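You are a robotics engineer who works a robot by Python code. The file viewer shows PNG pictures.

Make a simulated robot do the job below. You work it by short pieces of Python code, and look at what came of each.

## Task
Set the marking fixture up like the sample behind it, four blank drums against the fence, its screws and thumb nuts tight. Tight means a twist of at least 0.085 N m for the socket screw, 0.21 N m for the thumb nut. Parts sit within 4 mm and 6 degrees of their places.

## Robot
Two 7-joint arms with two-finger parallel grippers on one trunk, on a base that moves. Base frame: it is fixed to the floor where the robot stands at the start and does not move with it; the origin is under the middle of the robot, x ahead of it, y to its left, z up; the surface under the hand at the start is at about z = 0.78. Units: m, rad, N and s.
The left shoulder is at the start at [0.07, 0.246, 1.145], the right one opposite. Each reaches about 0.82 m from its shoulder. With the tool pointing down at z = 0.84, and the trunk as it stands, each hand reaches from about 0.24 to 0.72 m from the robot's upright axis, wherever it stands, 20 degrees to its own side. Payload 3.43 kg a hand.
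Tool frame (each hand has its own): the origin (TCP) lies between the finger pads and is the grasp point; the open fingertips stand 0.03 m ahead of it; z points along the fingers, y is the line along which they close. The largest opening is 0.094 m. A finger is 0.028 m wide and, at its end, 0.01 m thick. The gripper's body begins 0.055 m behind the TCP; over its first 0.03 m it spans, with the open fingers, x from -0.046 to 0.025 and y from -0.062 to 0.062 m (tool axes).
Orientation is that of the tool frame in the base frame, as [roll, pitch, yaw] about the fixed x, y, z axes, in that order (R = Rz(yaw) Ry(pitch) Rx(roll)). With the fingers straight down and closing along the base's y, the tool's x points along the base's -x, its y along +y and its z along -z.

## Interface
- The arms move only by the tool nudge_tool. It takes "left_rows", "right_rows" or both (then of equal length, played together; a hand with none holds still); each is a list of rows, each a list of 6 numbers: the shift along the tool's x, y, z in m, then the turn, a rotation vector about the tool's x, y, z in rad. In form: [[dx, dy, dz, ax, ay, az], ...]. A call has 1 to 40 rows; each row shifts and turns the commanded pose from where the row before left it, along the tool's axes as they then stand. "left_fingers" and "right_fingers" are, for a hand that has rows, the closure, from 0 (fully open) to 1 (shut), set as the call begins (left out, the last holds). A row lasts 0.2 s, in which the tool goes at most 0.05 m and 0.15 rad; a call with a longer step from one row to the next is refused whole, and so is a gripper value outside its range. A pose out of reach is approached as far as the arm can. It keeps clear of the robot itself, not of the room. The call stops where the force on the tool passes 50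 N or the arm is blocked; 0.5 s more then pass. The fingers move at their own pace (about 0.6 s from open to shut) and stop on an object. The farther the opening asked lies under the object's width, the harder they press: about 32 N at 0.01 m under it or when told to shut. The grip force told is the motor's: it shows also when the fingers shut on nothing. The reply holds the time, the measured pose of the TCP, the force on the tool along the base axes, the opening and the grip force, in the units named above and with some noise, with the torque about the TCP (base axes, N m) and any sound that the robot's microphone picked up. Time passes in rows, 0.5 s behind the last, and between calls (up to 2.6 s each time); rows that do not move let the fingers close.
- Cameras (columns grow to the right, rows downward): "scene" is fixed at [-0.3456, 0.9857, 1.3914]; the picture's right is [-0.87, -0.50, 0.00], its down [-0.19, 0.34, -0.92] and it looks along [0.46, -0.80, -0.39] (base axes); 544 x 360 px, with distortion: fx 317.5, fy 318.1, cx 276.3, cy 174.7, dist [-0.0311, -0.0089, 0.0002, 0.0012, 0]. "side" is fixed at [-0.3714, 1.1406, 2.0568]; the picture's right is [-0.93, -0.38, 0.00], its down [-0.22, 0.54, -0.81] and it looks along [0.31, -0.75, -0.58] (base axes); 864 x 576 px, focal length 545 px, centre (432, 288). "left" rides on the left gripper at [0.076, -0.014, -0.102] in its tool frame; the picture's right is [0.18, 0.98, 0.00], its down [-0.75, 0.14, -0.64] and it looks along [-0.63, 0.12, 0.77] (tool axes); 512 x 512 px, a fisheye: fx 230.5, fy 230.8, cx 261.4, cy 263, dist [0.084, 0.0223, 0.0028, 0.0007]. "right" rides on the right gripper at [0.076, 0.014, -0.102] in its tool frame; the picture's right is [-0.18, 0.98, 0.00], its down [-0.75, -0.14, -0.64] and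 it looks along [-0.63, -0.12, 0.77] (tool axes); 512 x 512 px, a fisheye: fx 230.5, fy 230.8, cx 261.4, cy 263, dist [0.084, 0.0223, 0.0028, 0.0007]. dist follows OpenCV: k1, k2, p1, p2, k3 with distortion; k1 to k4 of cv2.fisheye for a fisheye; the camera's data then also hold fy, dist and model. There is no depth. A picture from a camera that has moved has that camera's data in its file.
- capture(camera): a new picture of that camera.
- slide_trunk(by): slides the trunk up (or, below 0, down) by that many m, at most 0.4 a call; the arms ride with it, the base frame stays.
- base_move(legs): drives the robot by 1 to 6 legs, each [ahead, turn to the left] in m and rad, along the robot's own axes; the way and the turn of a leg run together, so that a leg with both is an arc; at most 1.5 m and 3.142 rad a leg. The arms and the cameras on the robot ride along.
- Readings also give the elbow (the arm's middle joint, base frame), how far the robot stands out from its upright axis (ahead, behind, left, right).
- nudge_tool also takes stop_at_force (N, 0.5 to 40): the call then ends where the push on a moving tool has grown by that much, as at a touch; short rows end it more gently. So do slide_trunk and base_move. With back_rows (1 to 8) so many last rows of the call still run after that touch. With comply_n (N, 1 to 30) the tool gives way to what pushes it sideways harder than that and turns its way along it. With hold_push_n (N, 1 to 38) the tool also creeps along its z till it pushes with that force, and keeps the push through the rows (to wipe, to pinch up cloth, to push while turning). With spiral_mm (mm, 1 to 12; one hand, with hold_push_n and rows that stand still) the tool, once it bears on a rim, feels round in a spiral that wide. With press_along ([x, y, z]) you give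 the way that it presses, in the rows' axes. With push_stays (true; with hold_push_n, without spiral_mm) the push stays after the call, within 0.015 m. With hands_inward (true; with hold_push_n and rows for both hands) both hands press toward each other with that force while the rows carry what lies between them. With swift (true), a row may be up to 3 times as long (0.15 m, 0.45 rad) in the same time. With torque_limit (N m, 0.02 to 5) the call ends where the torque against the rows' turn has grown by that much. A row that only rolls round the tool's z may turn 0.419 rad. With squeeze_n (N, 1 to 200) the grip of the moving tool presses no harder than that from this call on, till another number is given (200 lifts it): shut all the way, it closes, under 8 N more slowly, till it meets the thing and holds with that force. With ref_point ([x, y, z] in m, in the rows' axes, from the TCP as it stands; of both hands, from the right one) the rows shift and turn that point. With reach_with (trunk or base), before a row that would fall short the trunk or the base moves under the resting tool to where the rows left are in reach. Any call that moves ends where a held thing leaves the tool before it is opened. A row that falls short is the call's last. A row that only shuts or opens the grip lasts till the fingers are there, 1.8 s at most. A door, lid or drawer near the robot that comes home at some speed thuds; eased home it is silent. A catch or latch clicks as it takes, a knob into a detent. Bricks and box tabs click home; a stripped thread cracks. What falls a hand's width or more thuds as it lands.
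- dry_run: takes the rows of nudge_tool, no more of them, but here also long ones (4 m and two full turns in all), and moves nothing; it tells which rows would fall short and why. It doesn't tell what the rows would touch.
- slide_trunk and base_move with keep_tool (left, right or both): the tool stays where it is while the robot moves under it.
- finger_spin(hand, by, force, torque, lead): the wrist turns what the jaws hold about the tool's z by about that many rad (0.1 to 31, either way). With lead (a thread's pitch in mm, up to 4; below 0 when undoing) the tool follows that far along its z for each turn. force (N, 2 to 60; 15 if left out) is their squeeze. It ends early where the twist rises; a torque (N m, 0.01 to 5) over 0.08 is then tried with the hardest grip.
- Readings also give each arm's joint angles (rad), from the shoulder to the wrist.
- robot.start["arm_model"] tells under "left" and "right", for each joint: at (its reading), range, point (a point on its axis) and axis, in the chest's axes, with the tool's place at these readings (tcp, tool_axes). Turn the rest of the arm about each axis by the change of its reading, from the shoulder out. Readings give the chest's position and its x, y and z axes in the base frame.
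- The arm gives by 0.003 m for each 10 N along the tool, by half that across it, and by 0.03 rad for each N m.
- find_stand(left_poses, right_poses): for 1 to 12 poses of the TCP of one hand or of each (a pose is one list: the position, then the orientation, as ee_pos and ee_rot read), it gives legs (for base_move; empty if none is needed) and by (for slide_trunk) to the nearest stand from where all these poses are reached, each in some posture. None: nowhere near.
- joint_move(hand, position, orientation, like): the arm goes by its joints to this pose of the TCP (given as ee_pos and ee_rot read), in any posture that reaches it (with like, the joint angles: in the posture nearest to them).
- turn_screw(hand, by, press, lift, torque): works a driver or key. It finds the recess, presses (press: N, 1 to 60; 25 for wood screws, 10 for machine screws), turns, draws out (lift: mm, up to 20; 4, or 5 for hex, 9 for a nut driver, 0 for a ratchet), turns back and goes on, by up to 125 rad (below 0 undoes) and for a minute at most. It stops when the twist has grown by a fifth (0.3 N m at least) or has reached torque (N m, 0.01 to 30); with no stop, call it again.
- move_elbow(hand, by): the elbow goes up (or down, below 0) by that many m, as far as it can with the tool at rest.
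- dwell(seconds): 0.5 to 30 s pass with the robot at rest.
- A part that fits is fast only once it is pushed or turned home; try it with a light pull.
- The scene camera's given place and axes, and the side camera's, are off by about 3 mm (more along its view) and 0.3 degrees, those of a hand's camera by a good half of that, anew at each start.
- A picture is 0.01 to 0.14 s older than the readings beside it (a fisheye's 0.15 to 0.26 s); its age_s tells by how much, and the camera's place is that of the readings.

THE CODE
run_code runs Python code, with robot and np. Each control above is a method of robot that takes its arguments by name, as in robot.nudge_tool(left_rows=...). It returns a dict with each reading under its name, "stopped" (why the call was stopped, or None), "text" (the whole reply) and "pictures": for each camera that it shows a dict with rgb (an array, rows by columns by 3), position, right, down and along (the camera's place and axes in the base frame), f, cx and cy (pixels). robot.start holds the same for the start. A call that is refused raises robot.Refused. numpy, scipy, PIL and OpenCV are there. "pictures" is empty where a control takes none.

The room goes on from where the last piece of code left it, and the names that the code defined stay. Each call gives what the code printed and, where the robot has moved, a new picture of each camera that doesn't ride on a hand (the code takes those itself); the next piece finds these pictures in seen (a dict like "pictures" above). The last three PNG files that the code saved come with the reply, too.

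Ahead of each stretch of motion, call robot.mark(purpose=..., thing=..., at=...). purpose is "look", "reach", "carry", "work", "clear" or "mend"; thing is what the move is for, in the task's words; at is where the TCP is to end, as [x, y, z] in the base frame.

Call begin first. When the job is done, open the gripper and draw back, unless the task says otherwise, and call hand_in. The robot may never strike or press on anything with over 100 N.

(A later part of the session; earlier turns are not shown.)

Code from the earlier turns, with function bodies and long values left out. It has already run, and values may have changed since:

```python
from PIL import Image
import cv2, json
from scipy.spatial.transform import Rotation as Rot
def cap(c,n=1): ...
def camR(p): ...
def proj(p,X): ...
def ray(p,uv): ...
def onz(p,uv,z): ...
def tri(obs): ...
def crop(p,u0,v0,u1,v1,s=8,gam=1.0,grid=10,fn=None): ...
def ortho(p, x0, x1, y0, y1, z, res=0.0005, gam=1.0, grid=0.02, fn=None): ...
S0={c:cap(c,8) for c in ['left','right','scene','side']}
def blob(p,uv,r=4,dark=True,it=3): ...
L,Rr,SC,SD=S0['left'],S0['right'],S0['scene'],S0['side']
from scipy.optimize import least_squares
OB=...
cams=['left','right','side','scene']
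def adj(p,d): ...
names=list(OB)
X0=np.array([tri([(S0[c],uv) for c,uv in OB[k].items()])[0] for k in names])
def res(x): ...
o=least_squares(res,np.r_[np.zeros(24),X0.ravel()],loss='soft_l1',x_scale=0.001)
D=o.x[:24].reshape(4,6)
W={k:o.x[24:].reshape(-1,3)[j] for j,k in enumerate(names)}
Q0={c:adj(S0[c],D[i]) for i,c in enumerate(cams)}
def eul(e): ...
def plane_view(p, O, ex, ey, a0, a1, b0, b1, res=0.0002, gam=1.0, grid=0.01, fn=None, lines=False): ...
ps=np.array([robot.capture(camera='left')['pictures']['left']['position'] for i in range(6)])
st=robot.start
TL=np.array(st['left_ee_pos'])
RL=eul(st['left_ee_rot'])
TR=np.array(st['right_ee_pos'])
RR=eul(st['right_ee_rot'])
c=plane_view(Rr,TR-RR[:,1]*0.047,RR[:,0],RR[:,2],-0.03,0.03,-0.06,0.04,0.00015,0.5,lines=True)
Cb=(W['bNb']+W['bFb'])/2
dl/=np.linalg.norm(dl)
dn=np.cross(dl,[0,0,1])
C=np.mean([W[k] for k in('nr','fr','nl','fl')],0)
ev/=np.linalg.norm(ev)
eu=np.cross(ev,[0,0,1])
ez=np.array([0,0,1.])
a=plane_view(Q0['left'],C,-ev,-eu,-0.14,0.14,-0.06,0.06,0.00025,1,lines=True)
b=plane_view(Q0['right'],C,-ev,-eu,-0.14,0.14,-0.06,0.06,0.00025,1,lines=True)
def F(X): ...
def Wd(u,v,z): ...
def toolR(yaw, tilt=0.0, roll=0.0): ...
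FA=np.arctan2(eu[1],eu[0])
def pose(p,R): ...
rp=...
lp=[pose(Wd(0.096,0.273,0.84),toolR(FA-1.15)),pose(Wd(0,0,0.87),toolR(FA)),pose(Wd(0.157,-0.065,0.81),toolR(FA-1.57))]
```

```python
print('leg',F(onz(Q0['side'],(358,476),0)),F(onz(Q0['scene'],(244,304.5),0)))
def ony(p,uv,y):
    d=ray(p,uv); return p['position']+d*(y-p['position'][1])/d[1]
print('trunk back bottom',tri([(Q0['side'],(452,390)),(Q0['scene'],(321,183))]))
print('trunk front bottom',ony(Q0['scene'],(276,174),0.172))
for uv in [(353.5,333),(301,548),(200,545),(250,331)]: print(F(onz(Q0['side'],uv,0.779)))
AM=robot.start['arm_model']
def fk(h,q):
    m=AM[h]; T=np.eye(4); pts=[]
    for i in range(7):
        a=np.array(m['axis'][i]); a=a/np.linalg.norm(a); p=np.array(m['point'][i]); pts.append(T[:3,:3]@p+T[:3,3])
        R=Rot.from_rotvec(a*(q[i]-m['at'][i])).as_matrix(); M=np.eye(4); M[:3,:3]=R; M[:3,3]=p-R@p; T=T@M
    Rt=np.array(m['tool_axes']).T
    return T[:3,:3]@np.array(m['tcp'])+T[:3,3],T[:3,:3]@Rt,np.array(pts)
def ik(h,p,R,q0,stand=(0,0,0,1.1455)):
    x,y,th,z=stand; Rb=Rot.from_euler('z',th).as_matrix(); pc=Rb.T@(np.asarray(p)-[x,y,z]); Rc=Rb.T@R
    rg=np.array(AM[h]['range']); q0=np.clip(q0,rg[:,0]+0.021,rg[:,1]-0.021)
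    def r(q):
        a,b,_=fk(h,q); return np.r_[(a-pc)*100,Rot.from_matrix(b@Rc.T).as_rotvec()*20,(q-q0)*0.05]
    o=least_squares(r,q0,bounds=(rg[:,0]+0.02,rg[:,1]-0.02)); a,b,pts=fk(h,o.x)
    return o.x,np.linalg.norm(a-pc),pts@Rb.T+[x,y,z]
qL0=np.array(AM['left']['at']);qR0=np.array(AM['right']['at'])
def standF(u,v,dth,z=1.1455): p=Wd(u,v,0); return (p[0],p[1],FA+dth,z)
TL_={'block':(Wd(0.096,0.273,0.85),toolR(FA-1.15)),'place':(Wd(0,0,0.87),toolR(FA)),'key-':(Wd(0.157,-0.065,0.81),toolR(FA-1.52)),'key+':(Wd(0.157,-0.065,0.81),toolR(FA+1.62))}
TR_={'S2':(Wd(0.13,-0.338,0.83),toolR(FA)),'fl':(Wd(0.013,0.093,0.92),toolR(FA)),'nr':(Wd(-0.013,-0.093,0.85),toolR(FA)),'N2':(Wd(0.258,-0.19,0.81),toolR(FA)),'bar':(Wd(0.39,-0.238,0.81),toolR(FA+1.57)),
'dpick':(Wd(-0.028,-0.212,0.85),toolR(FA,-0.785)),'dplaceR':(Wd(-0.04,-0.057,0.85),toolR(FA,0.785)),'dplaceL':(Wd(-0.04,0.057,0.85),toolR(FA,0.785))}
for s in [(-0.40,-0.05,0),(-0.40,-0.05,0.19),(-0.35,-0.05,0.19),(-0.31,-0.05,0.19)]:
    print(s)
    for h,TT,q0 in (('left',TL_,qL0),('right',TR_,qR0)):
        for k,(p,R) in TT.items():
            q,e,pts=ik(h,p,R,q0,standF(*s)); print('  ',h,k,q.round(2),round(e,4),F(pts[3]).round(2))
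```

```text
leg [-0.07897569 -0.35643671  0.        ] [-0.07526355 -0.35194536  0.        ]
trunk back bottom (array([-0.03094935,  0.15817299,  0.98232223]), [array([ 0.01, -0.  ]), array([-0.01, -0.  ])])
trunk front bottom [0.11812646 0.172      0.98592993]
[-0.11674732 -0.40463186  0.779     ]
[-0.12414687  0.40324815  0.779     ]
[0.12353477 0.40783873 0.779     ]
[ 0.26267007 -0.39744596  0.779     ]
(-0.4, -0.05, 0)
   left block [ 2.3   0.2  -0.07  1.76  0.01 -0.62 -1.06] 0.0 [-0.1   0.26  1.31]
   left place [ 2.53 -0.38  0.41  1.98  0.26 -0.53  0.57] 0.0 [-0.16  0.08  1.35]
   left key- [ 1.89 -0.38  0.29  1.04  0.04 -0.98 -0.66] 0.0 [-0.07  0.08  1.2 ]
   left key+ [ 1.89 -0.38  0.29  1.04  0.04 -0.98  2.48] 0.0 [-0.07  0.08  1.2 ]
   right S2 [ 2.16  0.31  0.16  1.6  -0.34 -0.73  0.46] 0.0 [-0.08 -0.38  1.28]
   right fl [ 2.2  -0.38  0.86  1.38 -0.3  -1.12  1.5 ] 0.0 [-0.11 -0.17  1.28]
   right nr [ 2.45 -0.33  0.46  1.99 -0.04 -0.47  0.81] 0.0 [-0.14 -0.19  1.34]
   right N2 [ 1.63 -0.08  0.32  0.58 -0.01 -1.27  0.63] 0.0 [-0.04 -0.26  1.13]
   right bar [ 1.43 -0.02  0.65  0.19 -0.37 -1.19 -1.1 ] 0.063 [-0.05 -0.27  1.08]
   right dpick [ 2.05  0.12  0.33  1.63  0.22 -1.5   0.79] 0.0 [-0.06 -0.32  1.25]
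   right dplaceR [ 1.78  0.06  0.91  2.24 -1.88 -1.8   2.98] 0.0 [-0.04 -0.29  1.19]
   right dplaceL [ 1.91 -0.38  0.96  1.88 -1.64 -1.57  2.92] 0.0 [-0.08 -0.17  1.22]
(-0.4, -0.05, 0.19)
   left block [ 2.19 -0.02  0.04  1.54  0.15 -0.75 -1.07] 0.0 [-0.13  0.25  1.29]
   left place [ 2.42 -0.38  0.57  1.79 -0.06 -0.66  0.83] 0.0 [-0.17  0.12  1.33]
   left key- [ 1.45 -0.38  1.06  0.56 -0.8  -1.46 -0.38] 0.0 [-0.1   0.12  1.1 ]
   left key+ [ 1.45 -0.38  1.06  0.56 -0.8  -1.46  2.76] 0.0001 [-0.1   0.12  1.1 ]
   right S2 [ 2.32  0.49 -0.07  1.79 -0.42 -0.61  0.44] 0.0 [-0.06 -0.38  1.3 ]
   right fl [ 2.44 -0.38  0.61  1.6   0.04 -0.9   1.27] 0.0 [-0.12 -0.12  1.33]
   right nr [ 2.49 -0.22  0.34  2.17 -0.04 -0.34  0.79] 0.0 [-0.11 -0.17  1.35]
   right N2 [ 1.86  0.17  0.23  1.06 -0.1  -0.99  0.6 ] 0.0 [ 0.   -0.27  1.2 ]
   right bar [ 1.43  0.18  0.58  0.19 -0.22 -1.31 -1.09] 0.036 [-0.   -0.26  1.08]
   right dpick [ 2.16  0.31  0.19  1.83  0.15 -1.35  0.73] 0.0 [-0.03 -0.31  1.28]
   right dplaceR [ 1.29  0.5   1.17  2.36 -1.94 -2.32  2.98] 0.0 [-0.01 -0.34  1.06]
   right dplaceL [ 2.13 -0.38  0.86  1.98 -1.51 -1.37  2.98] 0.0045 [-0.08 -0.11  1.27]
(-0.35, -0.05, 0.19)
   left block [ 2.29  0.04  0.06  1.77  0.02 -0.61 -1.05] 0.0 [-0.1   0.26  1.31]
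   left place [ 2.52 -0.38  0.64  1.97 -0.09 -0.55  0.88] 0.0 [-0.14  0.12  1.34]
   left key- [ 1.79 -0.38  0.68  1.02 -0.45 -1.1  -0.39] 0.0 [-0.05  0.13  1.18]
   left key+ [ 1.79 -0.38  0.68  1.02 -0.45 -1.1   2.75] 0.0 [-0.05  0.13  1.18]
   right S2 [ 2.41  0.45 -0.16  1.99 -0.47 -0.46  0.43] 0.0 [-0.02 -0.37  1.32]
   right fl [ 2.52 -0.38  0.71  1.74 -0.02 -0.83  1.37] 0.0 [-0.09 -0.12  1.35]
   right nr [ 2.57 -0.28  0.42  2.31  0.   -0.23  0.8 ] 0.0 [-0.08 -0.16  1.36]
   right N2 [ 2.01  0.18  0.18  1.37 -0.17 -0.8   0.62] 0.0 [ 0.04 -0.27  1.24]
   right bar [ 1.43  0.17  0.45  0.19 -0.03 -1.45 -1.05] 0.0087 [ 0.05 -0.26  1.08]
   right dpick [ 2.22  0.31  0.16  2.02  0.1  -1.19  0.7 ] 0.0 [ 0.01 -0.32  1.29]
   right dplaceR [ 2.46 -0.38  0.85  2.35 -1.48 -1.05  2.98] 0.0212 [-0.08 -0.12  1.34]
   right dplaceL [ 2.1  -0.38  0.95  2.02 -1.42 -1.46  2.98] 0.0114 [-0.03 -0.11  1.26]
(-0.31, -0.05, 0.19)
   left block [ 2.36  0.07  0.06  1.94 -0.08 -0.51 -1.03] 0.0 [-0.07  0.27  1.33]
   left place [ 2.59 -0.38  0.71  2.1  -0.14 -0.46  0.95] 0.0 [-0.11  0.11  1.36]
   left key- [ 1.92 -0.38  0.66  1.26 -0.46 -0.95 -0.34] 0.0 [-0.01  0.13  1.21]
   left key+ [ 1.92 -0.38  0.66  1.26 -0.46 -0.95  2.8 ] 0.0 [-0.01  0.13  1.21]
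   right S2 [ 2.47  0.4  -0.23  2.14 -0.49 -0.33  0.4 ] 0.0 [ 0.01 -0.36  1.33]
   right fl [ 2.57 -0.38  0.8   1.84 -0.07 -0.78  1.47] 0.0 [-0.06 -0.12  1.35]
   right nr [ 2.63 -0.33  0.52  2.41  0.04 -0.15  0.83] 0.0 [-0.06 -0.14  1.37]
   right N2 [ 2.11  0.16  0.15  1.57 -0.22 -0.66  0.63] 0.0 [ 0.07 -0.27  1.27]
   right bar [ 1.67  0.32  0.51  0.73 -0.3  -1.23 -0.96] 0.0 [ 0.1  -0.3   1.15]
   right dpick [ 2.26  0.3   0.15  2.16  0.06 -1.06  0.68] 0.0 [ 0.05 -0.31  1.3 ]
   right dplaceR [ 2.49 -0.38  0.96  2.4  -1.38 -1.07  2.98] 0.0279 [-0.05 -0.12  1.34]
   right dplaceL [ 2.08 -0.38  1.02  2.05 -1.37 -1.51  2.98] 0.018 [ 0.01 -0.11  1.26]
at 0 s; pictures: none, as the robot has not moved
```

```python
def RF(x=None,z=None):
    # tool axes given in the fixture frame
    B=np.array([eu,ev,ez]).T; x=np.array(x,float); z=np.array(z,float); z/=np.linalg.norm(z); x-=z*(x@z); x/=np.linalg.norm(x)
    return B@np.array([x,np.cross(z,x),z]).T
b=np.radians(10)
TL_={'block':(Wd(0.096,0.273,0.85),toolR(FA-1.15)),'place':(Wd(0,0,0.87),toolR(FA)),'key-':(Wd(0.157,-0.065,0.81),toolR(FA-1.52)),'key+':(Wd(0.157,-0.065,0.81),toolR(FA+1.62)),
'ho- 45':(Wd(0.05,0.02,1.0),RF((0,1,-1),(0,-1,-1))),'ho+ 45':(Wd(0.05,0.02,1.0),RF((0,-1,1),(0,-1,-1))),'ho- 90':(Wd(0.05,0.0,1.0),RF((0,0,-1),(0,-1,0))),'ho+ 90':(Wd(0.05,0.0,0.95),RF((0,0,1),(0,-1,0)))}
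TR_={'S2':(Wd(0.13,-0.338,0.83),toolR(FA)),'S2 90':(Wd(0.13,-0.338,0.83),toolR(FA+1.57)),'fl':(Wd(0.013,0.093,0.92),toolR(FA)),'nl':(Wd(-0.013,0.093,0.85),toolR(FA+1.57)),'nr':(Wd(-0.013,-0.093,0.85),toolR(FA)),
'D4':(Wd(0.0245,-0.313,0.84),RF((0,0,1),(0,np.cos(b),-np.sin(b)))),'D1':(Wd(-0.028,-0.24,0.84),RF((0,0,1),(0,np.cos(b),-np.sin(b)))),'dplaceR':(Wd(-0.025,-0.057,0.856),toolR(FA,b)),'dplaceL':(Wd(-0.025,0.057,0.856),toolR(FA,b)),
'ho45':(Wd(0.05,-0.05,1.03),RF((-1,0,0),(0,1,-1))),'ho90':(Wd(0.05,-0.03,1.03),toolR(FA))}
for s in [(-0.378,-0.071,0.1),(-0.41,-0.06,0.1)]:
    print(s)
    for h,TT,q0 in (('left',TL_,qL0),('right',TR_,qR0)):
        for k,(p,R) in TT.items():
            q,e,pts=ik(h,p,R,q0,standF(*s)); print('  ',h,k,q.round(2),round(e,4),F(pts[3]).round(2))
```

```text
(-0.378, -0.071, 0.1)
   left block [ 2.28  0.15 -0.02  1.73  0.01 -0.64 -1.08] 0.0 [-0.1   0.25  1.31]
   left place [ 2.55 -0.38  0.48  2.    0.17 -0.52  0.6 ] 0.0 [-0.15  0.08  1.35]
   left key- [ 1.89 -0.38  0.42  1.07 -0.12 -0.98 -0.61] 0.0 [-0.06  0.09  1.2 ]
   left key+ [ 1.89 -0.38  0.42  1.07 -0.12 -0.98  2.53] 0.0 [-0.06  0.09  1.2 ]
   left ho- 45 [ 2.45  0.5   0.51  2.02  0.35 -0.69 -1.5 ] 0.0 [-0.16  0.33  1.33]
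   left ho+ 45 [ 2.65 -0.04  0.17  2.02  1.31 -1.05  1.13] 0.0 [-0.17  0.18  1.39]
   left ho- 90 [ 2.16  0.42  0.36  1.91  1.54 -1.37 -2.32] 0.0 [-0.11  0.31  1.27]
   left ho+ 90 [ 2.01  0.38  0.35  1.82  1.56 -1.41  0.76] 0.0 [-0.08  0.3   1.24]
   right S2 [ 2.28  0.35  0.04  1.81 -0.39 -0.59  0.49] 0.0 [-0.05 -0.38  1.3 ]
   right S2 90 [ 2.19  0.74  0.35  1.81 -0.94 -0.91 -0.61] 0.0 [-0.07 -0.48  1.25]
   right fl [ 2.3  -0.38  0.8   1.48 -0.22 -1.03  1.51] 0.0 [-0.09 -0.16  1.3 ]
   right nl [ 2.09 -0.38  0.83  1.51 -0.55 -0.94  0.14] 0.0 [-0.06 -0.16  1.26]
   right nr [ 2.51 -0.34  0.46  2.11  0.01 -0.38  0.84] 0.0 [-0.12 -0.18  1.35]
   right D4 [ 1.97  1.09  0.11  1.72  0.9  -1.41  0.83] 0.0 [-0.12 -0.55  1.17]
   right D1 [ 1.97  1.07  0.1   1.99  0.92 -1.14  0.56] 0.0 [-0.12 -0.55  1.17]
   right dplaceR [ 2.56 -0.38  0.63  2.14 -0.72 -0.32  1.67] 0.0 [-0.13 -0.17  1.35]
   right dplaceL [ 2.27 -0.38  0.83  1.77 -0.82 -0.77  1.97] 0.0 [-0.08 -0.16  1.3 ]
   right ho45 [ 2.5   0.57  0.64  2.13  0.03 -0.47  0.49] 0.0 [-0.1  -0.43  1.33]
   right ho90 [ 2.74 -0.18  0.59  1.77  0.2  -1.1   1.07] 0.0 [-0.16 -0.23  1.39]
(-0.41, -0.06, 0.1)
   left block [ 2.21  0.1  -0.01  1.59  0.11 -0.72 -1.08] 0.0 [-0.12  0.24  1.29]
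   left place [ 2.47 -0.38  0.45  1.86  0.14 -0.6   0.65] 0.0 [-0.17  0.09  1.34]
   left key- [ 1.72 -0.38  0.48  0.78 -0.18 -1.17 -0.57] 0.0 [-0.09  0.1   1.16]
   left key+ [ 1.72 -0.38  0.48  0.78 -0.18 -1.17  2.57] 0.0 [-0.09  0.1   1.16]
   left ho- 45 [ 2.4   0.41  0.52  1.88  0.45 -0.75 -1.52] 0.0 [-0.17  0.31  1.33]
   left ho+ 45 [ 2.57 -0.07  0.18  1.88  1.31 -1.08  1.21] 0.0 [-0.18  0.18  1.37]
   left ho- 90 [ 2.1   0.36  0.39  1.78  1.57 -1.4  -2.24] 0.0 [-0.12  0.31  1.26]
   left ho+ 90 [ 1.96  0.33  0.4   1.69  1.57 -1.42  0.84] 0.0 [-0.11  0.3   1.23]
   right S2 [ 2.21  0.39  0.07  1.67 -0.36 -0.69  0.46] 0.0 [-0.07 -0.38  1.28]
   right S2 90 [ 2.12  0.72  0.4   1.67 -0.85 -0.95 -0.71] 0.0 [-0.09 -0.46  1.24]
   right fl [ 2.28 -0.38  0.73  1.42 -0.15 -1.04  1.4 ] 0.0 [-0.12 -0.15  1.3 ]
   right nl [ 2.08 -0.36  0.77  1.46 -0.48 -0.94  0.03] 0.0 [-0.09 -0.15  1.26]
   right nr [ 2.45 -0.28  0.4   2.03 -0.03 -0.44  0.82] 0.0 [-0.13 -0.19  1.34]
   right D4 [ 1.88  1.05  0.21  1.59  0.95 -1.49  0.92] 0.0 [-0.14 -0.53  1.16]
   right D1 [ 1.94  1.03  0.15  1.88  0.95 -1.21  0.66] 0.0 [-0.14 -0.53  1.17]
   right dplaceR [ 2.53 -0.38  0.53  2.09 -0.51 -0.31  1.38] 0.0 [-0.16 -0.16  1.35]
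   right dplaceL [ 2.28 -0.38  0.74  1.73 -0.72 -0.71  1.8 ] 0.0 [-0.12 -0.15  1.3 ]
   right ho45 [ 2.46  0.57  0.62  2.02  0.07 -0.56  0.45] 0.0 [-0.12 -0.42  1.33]
   right ho90 [ 2.67 -0.17  0.54  1.69  0.18 -1.13  1.03] 0.0 [-0.17 -0.22  1.39]
at 0 s; pictures: none, as the robot has not moved
```

```python
def fl(x): return [round(float(v),4) for v in x]
robot.mark(purpose='reach',thing='V-block of the marking fixture',at=fl(Wd(-0.02,0.38,1.124)))
r=robot.base_move(legs=[[0.04,0.85],[0.088,-0.415]])
print(r['text']); LAST=r
S1={c:cap(c,6) for c in ['left','right','side']}
crop(S1['left'],0,0,512,330,2.4,0.8,20,'a.png')
crop(S1['right'],0,0,512,330,2.4,0.8,20,'b.png')
```

```text
time: 4.3
left_ee_pos: [0.3157, 0.6175, 1.124]
left_ee_rot: [3.14, 0.0, -2.707]
left_ft_force: [-0.3, -0.1, -0.2]
left_torque: [0.04, 0.02, -0.03]
left_width: 0.0938
left_finger_force: 0.1
left_joint angles: [2.96, -0.044, -0.503, 1.861, 0.518, -1.353, -0.166]
left_elbow: [0.1356, 0.356, 1.4262]
right_ee_pos: [0.5532, 0.2679, 1.1367]
right_ee_rot: [3.141, 0.0, -2.71]
right_ft_force: [0.0, 0.6, 0.7]
right_torque: [-0.02, 0.0, -0.03]
right_width: 0.0939
right_finger_force: 0.1
right_joint angles: [2.684, -0.119, 0.585, 1.403, 0.291, -1.541, 1.073]
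right_elbow: [0.3865, -0.0168, 1.3892]
trunk travel left (down, up): [-0.725, 0.115]
robot x, y, heading: [0.1023, 0.0671, 0.433]
stands out: [0.549, 0.272, 0.471, 0.309]
chest position: [0.106, 0.0691, 1.1439]
chest axes: [[0.907, 0.4211, -0.0009], [-0.4211, 0.907, 0.0004], [0.001, 0.0, 1.0]]
at 4 s; pictures: scene, side, a.png, b.png
```

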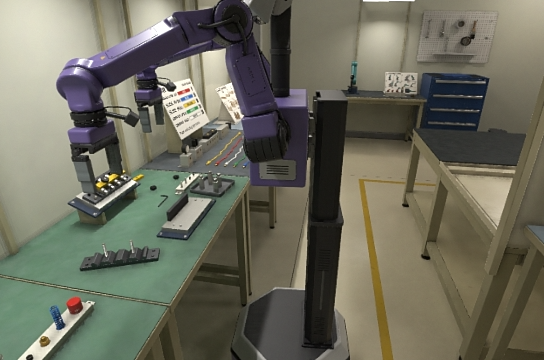

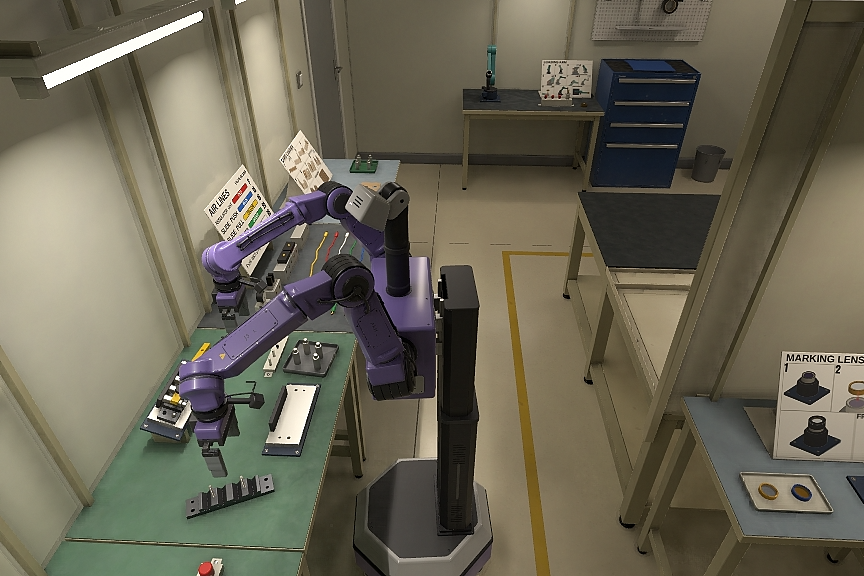

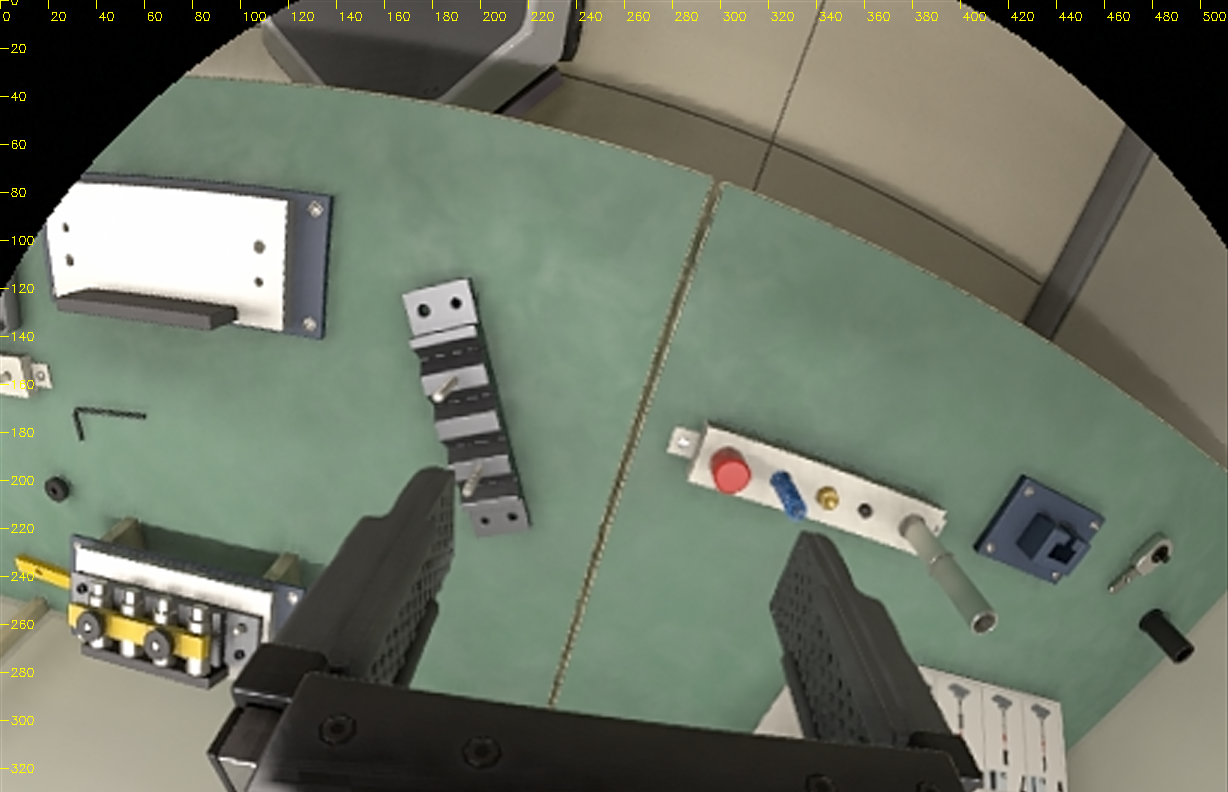

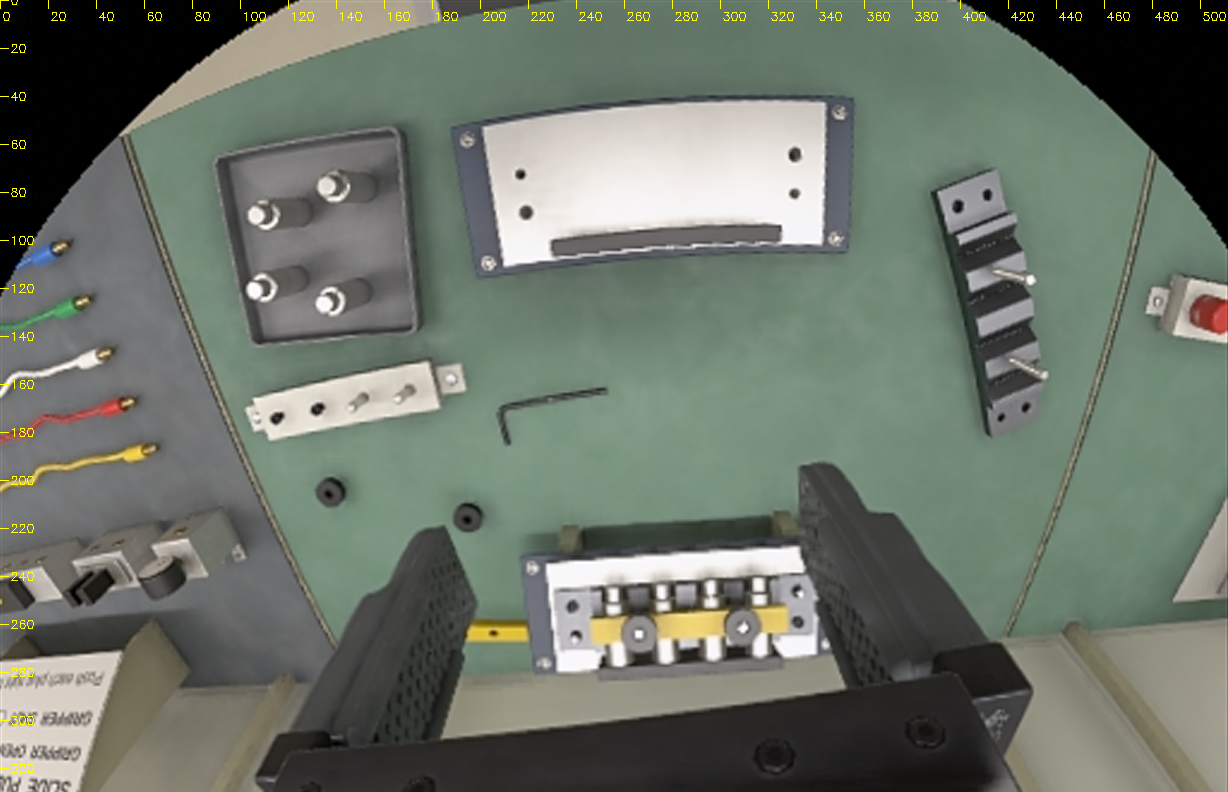

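```python
S1['right']=cap('right',16); S1['left']=cap('left',16)
crop(S1['right'],210,215,355,295,8,0.9,10,'a.png')
a=crop(S1['right'],380,60,450,190,8,0.6,10); b=crop(S1['left'],160,105,230,235,8,0.6,10); Image.fromarray(np.hstack([a,b])).save('b.png')
crop(S1['right'],85,45,265,230,6,0.8,10,'c.png')
for h in('left','right'):
    p=S1[h]; T=np.array(LAST[h+'_ee_pos']); R_=eul(LAST[h+'_ee_rot']); print(h,R_.T@(p['position']-T),(camR(p)@R_).round(4))
```

```text
left [ 0.07532273 -0.014374   -0.10262302] [[ 0.1844  0.9829  0.0011]
 [-0.754   0.1422 -0.6413]
 [-0.6304  0.1174  0.7673]]
right [ 0.07773303  0.01439198 -0.10239149] [[-1.818e-01  9.833e-01  7.000e-04]
 [-7.546e-01 -1.391e-01 -6.413e-01]
 [-6.305e-01 -1.172e-01  7.673e-01]]
at 4 s; pictures: a.png, b.png, c.png
```

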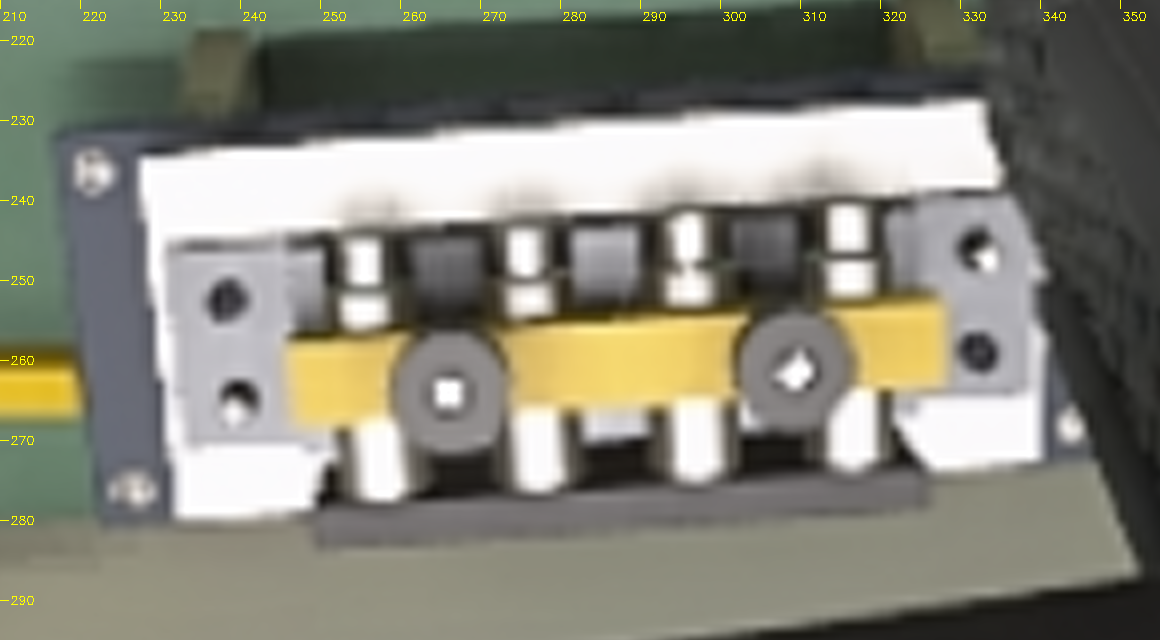

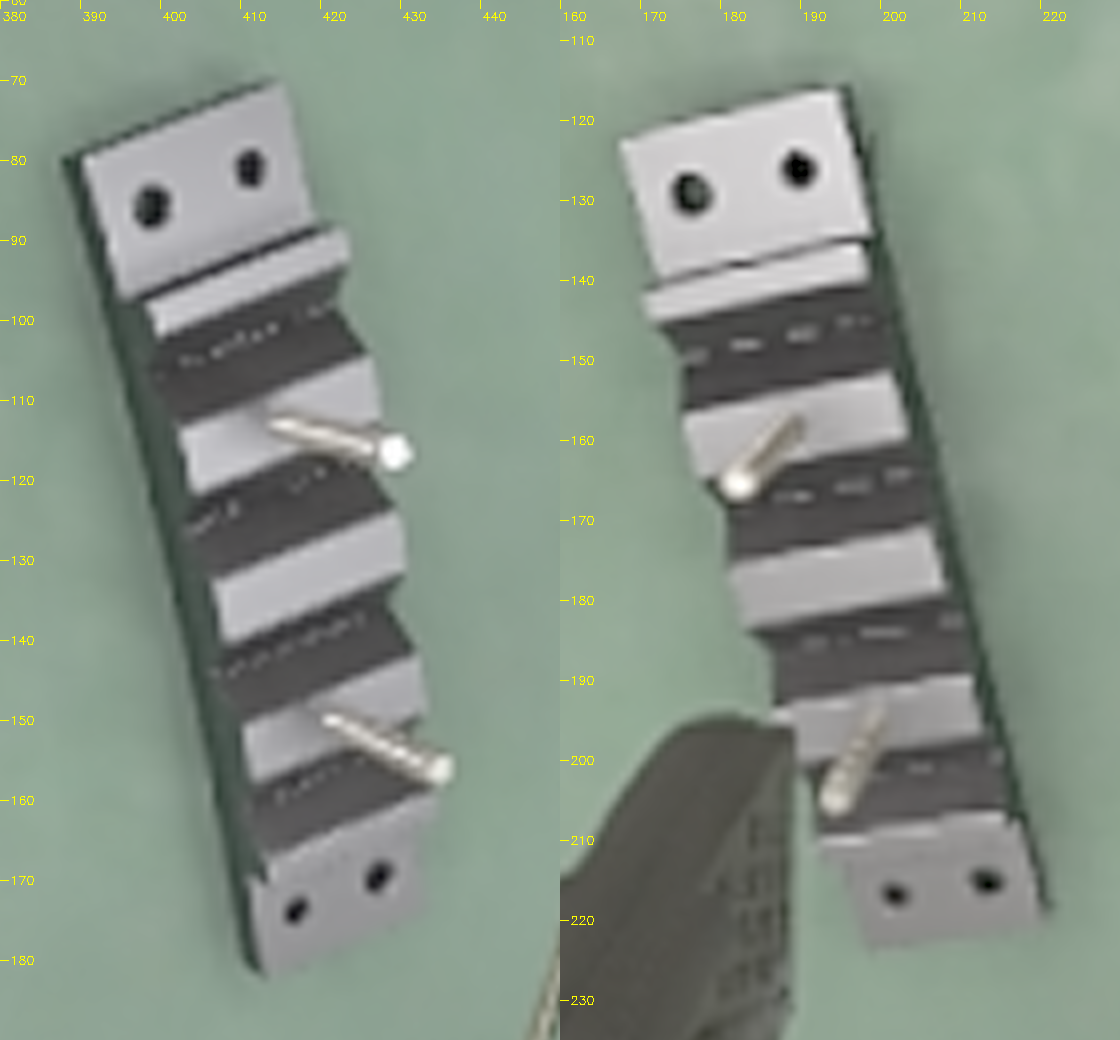

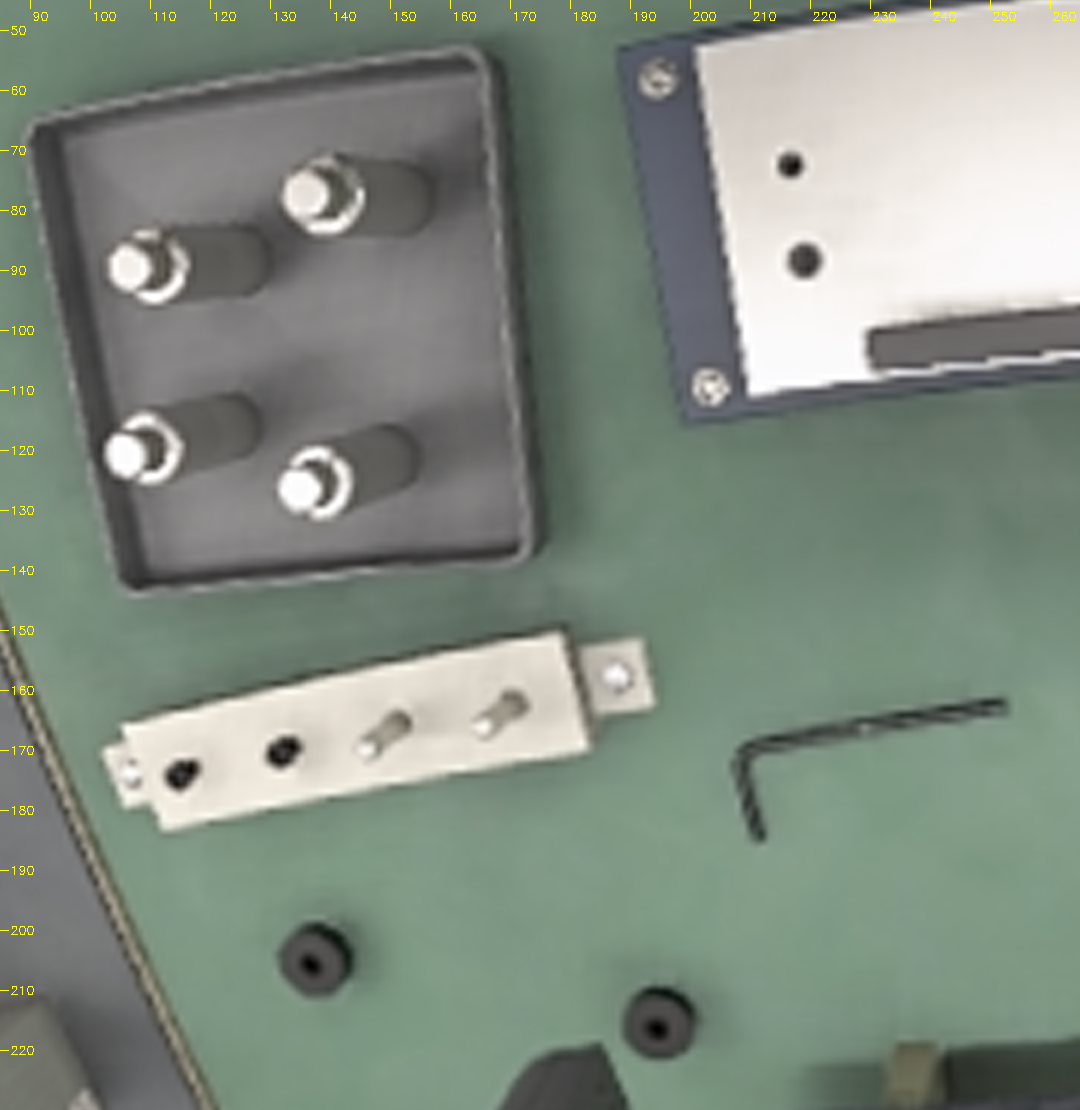

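```python
def mountN(h):
    s=1 if h=='left' else -1; a=0.1856; t=np.arccos(0.7670)
    Rm=np.array([[s*np.sin(a),np.cos(a),0],[-np.cos(t)*np.cos(a),s*np.cos(t)*np.sin(a),-np.sin(t)],[-np.sin(t)*np.cos(a),s*np.sin(t)*np.sin(a),np.cos(t)]])
    return np.array([0.076,-s*0.01427,-0.102]),Rm
def tcp_of(p):
    m,Rm=mountN(p['cam']); R=camR(p).T@Rm
    return p['position']-R@m,R
def tcp(h): return tcp_of(cap(h,1))
VIEWS={}; OBS=[]   # (view, point, uv, sigma)
for c in cams: VIEWS['0'+c]=S0[c]
VIEWS['1left']=S1['left'];VIEWS['1right']=S1['right']
for j,k in enumerate(names):
    if k in('fT1','sbN','sbF') or k.startswith('s') and k[1] in 'NPS': continue
    for c,uv in OB[k].items():
        if c=='scene' or (k=='bNs' and c=='side'): continue
        OBS.append(('0'+c,k,np.array(uv),(0.15 if c!='side' else 0.25) if j<8 else 0.5))
PT={k:W[k].copy() for k in set(o[1] for o in OBS)}; PT['bNs']=onz(Q0['left'],OB['bNs']['left'],0.789)
CAL={c:D[i].copy() for i,c in enumerate(cams)}
def cal(p): return adj(p,CAL[p['cam']])
def add(view,k,uv=None,r=4.5,dark=True,sig=0.15,refine=True):
    p=VIEWS[view]
    if uv is None: uv=proj(cal(p),PT[k])
    uv0=np.array(uv,float)
    if refine: uv,d=blob(p,uv0,r,dark)
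    else: uv,d=uv0,0
    OBS[:]=[o for o in OBS if not(o[0]==view and o[1]==k)]
    OBS.append((view,k,np.array(uv),sig)); print(view,k,np.round(uv,2),'shift',np.round(uv-uv0,2),'d',round(d,1))
for k in('nr','fr','nl','fl','bNb','bNs','bFs','bFb'):
    add('1right',k); add('1left',k,r=4 if k in('nr','fr') else 4.5)
add('1right','stN',(429.3,116.4),refine=False,sig=.3);add('1right','stF',(434.8,156.2),refine=False,sig=.4)
add('1left','stN',(182.3,165.3),refine=False,sig=.3);add('1left','stF',(194.3,205.2),refine=False,sig=.4)
for k,uv in dict(D1=(135.7,77.5),D2=(106.3,89.4),D3=(134.9,126.4),D4=(105.7,120.6),S1=(131.8,170.4),S2=(114.8,174.1),P1t=(165.6,166.2),P2t=(146.2,169.6),N1=(136.7,205.7),Kl=(252.8,162.8),Kb=(208.3,170.2),Ks=(211.7,184.8),rk=(187.8,157.6)).items(): add('1right',k,uv,refine=False,sig=0.4)
EXTRA=[]
def BA(verbose=True):
    cs=['left','right','side']; ks=[k for k in PT if sum(o[1]==k for o in OBS)>=2]; ix={k:i for i,k in enumerate(ks)}
    by={}
    for o in OBS:
        if o[1] in ix: by.setdefault(o[0],[]).append(o)
    def rs(x):
        d={c:x[6*i:6*i+6] for i,c in enumerate(cs)}; X=x[18:].reshape(-1,3); r=[]
        for v,oo in by.items():
            q=adj(VIEWS[v],d[VIEWS[v]['cam']])
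            r.append(((proj(q,X[[ix[o[1]] for o in oo]])-np.array([o[2] for o in oo]))/np.array([o[3] for o in oo])[:,None]).ravel())
        for c in cs:
            s=0.55 if c!='side' else 1; r.append(d[c][:3]/(0.002*s)); r.append(d[c][3:]/(0.005*s))
        for f in EXTRA: r.append(np.atleast_1d(f(d,lambda k:X[ix[k]])))
        return np.concatenate(r)
    o=least_squares(rs,np.r_[np.concatenate([CAL[c] for c in cs]),np.concatenate([PT[k] for k in ks])],loss='soft_l1',x_scale=0.001)
    for i,c in enumerate(cs): CAL[c]=o.x[6*i:6*i+6]
    for k in ks: PT[k]=o.x[18:].reshape(-1,3)[ix[k]]
    cov=np.linalg.inv(o.jac.T@o.jac); sd=np.sqrt(np.diag(cov))
    for i,c in enumerate(cs[:2]): print(c,'cal mm/mrad',(CAL[c]*1000).round(2),'sd',(sd[6*i:6*i+6]*1000).round(2))
    if verbose:
        for k in sorted(ks):
            if verbose is True or k in verbose: print(k,F(PT[k]).round(4),[(o_[0],np.round(proj(cal(VIEWS[o_[0]]),PT[k])-o_[2],1).tolist()) for o_ in OBS if o_[1]==k])
BA()
```

```text
1right nr [216.7   72.52] shift [-0.01 -0.02] d 4.1
1left nr [27.24 94.7 ] shift [0.89 0.57] d 3.1
1right fr [219.08  88.4 ] shift [ 0.04 -0.14] d 5.7
1left fr [ 28.9  108.37] shift [0.94 0.54] d 3.9
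1right nl [331.01  64.25] shift [-0.2  -0.49] d 5.6
1left nl [107.82 102.75] shift [0.21 0.64] d 5.0
1right fl [330.85  80.52] shift [-0.12 -0.31] d 4.2
1left fl [107.67 117.34] shift [0.77 0.61] d 3.6
1right bNb [399.    85.86] shift [ 0.53 -0.6 ] d 5.1
1left bNb [176.36 129.3 ] shift [0.19 0.57] d 5.4
1right bNs [411.25  81.04] shift [ 0.71 -0.72] d 4.2
1left bNs [189.78 126.2 ] shift [0.19 0.56] d 4.5
1right bFs [417.   173.81] shift [ 0.52 -0.5 ] d 3.2
1left bFs [201.9  216.81] shift [0.23 0.35] d 3.2
1right bFb [427.23 169.53] shift [ 0.61 -0.44] d 3.6
1left bFb [213.32 215.15] shift [0.04 0.47] d 3.6
1right stN [429.3 116.4] shift [0. 0.] d 0
1right stF [434.8 156.2] shift [0. 0.] d 0
1left stN [182.3 165.3] shift [0. 0.] d 0
1left stF [194.3 205.2] shift [0. 0.] d 0
1right D1 [135.7  77.5] shift [0. 0.] d 0
1right D2 [106.3  89.4] shift [0. 0.] d 0
1right D3 [134.9 126.4] shift [0. 0.] d 0
1right D4 [105.7 120.6] shift [0. 0.] d 0
1right S1 [131.8 170.4] shift [0. 0.] d 0
1right S2 [114.8 174.1] shift [0. 0.] d 0
1right P1t [165.6 166.2] shift [0. 0.] d 0
1right P2t [146.2 169.6] shift [0. 0.] d 0
1right N1 [136.7 205.7] shift [0. 0.] d 0
1right Kl [252.8 162.8] shift [0. 0.] d 0
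1right Kb [208.3 170.2] shift [0. 0.] d 0
1right Ks [211.7 184.8] shift [0. 0.] d 0
1right rk [187.8 157.6] shift [0. 0.] d 0
left cal mm/mrad [ 1.84  0.11 -1.13 -4.17  0.83  0.08] sd [0.89 0.88 1.13 2.15 1.55 1.29]
right cal mm/mrad [ 0.24 -0.4   0.75  1.73  1.66  0.03] sd [0.89 0.91 1.16 2.18 1.79 1.2 ]
Bh [ 0.3895 -0.2769  0.7889] [('0right', [0.0, 0.1]), ('0side', [0.1, 0.1])]
D1 [-0.0285 -0.2118  0.8468] [('0right', [0.0, 0.0]), ('0left', [0.6, 0.4]), ('0side', [-0.1, 0.1]), ('1right', [-0.2, -0.3])]
D2 [-0.0246 -0.2662  0.8482] [('0right', [-0.1, 0.4]), ('0left', [0.3, 0.2]), ('0side', [0.0, -0.2]), ('1right', [0.1, -0.5])]
D3 [ 0.0452 -0.236   0.8457] [('0right', [0.0, -0.1]), ('0left', [0.1, -0.1]), ('0side', [-0.2, -0.1]), ('1right', [-0.1, 0.0])]
D4 [ 0.0231 -0.286   0.8473] [('0right', [-0.1, -0.3]), ('0left', [0.2, 0.0]), ('0side', [-0.3, -0.3]), ('1right', [-0.1, 0.0])]
Kb [ 0.1597 -0.1424  0.7821] [('0right', [0.0, -0.2]), ('0side', [0.2, -0.0]), ('1right', [0.0, 0.2])]
Kl [ 0.1548 -0.0519  0.7802] [('0right', [0.1, -0.1]), ('0side', [-0.1, 0.1]), ('1right', [-0.1, 0.0])]
Ks [ 0.1918 -0.1419  0.7812] [('0right', [0.0, -0.2]), ('0side', [0.1, 0.0]), ('1right', [-0.0, 0.2])]
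N1 [ 0.2103 -0.3209  0.7928] [('0right', [-0.1, -0.1]), ('0left', [-0.1, 0.3]), ('1right', [0.1, -0.1])]
P1b [ 0.1281 -0.2116  0.7952] [('0right', [-0.0, -0.1]), ('0left', [0.1, 0.5]), ('0side', [0.5, 0.1])]
P1t [ 0.1284 -0.2121  0.8196] [('0right', [-0.1, 0.1]), ('0left', [-0.0, 0.3]), ('1right', [0.1, -0.2])]
P2b [ 0.1278 -0.2533  0.7954] [('0right', [-0.0, -0.1]), ('0left', [-0.1, 0.3]), ('0side', [0.1, 0.3])]
P2t [ 0.1284 -0.2536  0.8194] [('0right', [-0.2, -0.3]), ('0left', [-0.2, 0.6]), ('1right', [0.2, -0.0])]
S1 [ 0.1285 -0.2959  0.8022] [('0right', [-0.0, -0.4]), ('0left', [0.1, 0.1]), ('0side', [0.3, -0.2]), ('1right', [-0.0, 0.2])]
S2 [ 0.1279 -0.337   0.804 ] [('0right', [0.0, -0.3]), ('0left', [0.1, 0.2]), ('0side', [0.4, -0.1]), ('1right', [-0.0, 0.1])]
bFb [0.1738 0.3232 0.7896] [('0left', [-0.0, 0.0]), ('0side', [0.0, 0.0]), ('1right', [0.1, 0.2]), ('1left', [-0.0, -0.1])]
bFs [0.1842 0.2994 0.7894] [('0left', [0.1, 0.1]), ('0side', [0.2, 0.0]), ('1right', [-0.0, 0.1]), ('1left', [-0.0, -0.2])]
bNb [0.0147 0.2242 0.7904] [('0left', [-0.1, 0.0]), ('0side', [-0.2, 0.1]), ('1right', [0.1, 0.1]), ('1left', [-0.0, -0.2])]
bNs [0.0043 0.248  0.7902] [('0left', [0.0, -0.0]), ('1right', [0.0, 0.2]), ('1left', [-0.0, -0.2])]
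c1 [-0.0456  0.1296  0.7866] [('0left', [-0.0, -0.1]), ('0side', [-0.1, 0.0])]
c2 [0.0423 0.1292 0.7887] [('0left', [-0.0, -0.1]), ('0side', [-0.2, -0.0])]
fl [0.0121 0.0932 0.8028] [('0left', [0.0, 0.3]), ('0right', [-0.1, -0.5]), ('0side', [-0.0, -0.0]), ('1right', [0.1, 0.1]), ('1left', [-0.1, -0.1])]
fr [ 0.012  -0.0925  0.8036] [('0left', [0.1, 0.1]), ('0right', [-0.0, -0.3]), ('0side', [-0.1, 0.0]), ('1right', [-0.0, 0.1]), ('1left', [-0.1, -0.1])]
nl [-0.0139  0.0934  0.803 ] [('0left', [-0.1, 0.2]), ('0right', [-0.1, -0.5]), ('0side', [-0.1, -0.1]), ('1right', [0.2, 0.2]), ('1left', [0.0, -0.1])]
nr [-0.0139 -0.0927  0.8035] [('0left', [0.2, 0.3]), ('0right', [-0.0, -0.3]), ('0side', [0.1, -0.1]), ('1right', [-0.0, -0.0]), ('1left', [-0.0, 0.0])]
rk [ 0.1276 -0.1779  0.7831] [('0left', [-0.0, 0.4]), ('0right', [-0.1, -0.1]), ('0side', [0.3, 0.1]), ('1right', [0.1, 0.0])]
stF [0.1292 0.2893 0.846 ] [('0left', [0.0, 0.1]), ('0side', [-0.2, 0.1]), ('1right', [0.1, 0.2]), ('1left', [-0.1, -0.6])]
stN [0.06   0.2587 0.8462] [('0left', [0.4, 0.0]), ('0side', [-0.4, 0.0]), ('1right', [-0.0, 0.1]), ('1left', [-0.1, -0.4])]
at 4 s; pictures: none, as the robot has not moved
```

```python
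def tipmarks(p,w,useCal=True):
    T,R=tcp_of(p); q=cal(p) if useCal else p
    return {(sx,sy):proj(q,T+R@np.array([sx*0.014,sy*w/2,0.03])) for sx in(1,-1) for sy in(1,-1)}
def mark(o,uv,u0,v0,s,col=(255,0,0)):
    x,y=int(round((uv[0]-u0)*s)),int(round((uv[1]-v0)*s)); cv2.drawMarker(o,(x,y),col,cv2.MARKER_CROSS,9,1)
out=[]
for h,views in(('left',[S0['left'],S0['left']]),('right',[S0['right'],S1['right']])):
    row=[]
    for p,sy in zip(views,(1,-1) if h=='right' else (1,-1)):
        p=S1[h] if (h=='right' and sy==-1) or (h=='left' and sy==1) else S0[h]
        tm=tipmarks(p,0.0938); c=(tm[(1,sy)]+tm[(-1,sy)])/2; u0,v0=int(c[0]-25),int(c[1]-27)
        o=crop(p,u0,v0,u0+50,v0+54,10,0.55,10)
        for sx in(1,-1): mark(o,tm[(sx,sy)],u0,v0,10); print(h,sx,sy,tm[(sx,sy)].round(1))
        row.append(o)
    out.append(np.hstack(row[::-1]))
Image.fromarray(np.vstack(out)).save('a.png')
```

```text
left 1 1 [331.8 219.8]
left -1 1 [318.4 252.6]
left 1 -1 [189.2 195.7]
left -1 -1 [188.8 232.8]
right 1 1 [332.  194.1]
right -1 1 [332.6 231.8]
right 1 -1 [187.6 218.8]
right -1 -1 [201.5 251.9]
at 4 s; pictures: a.png
```

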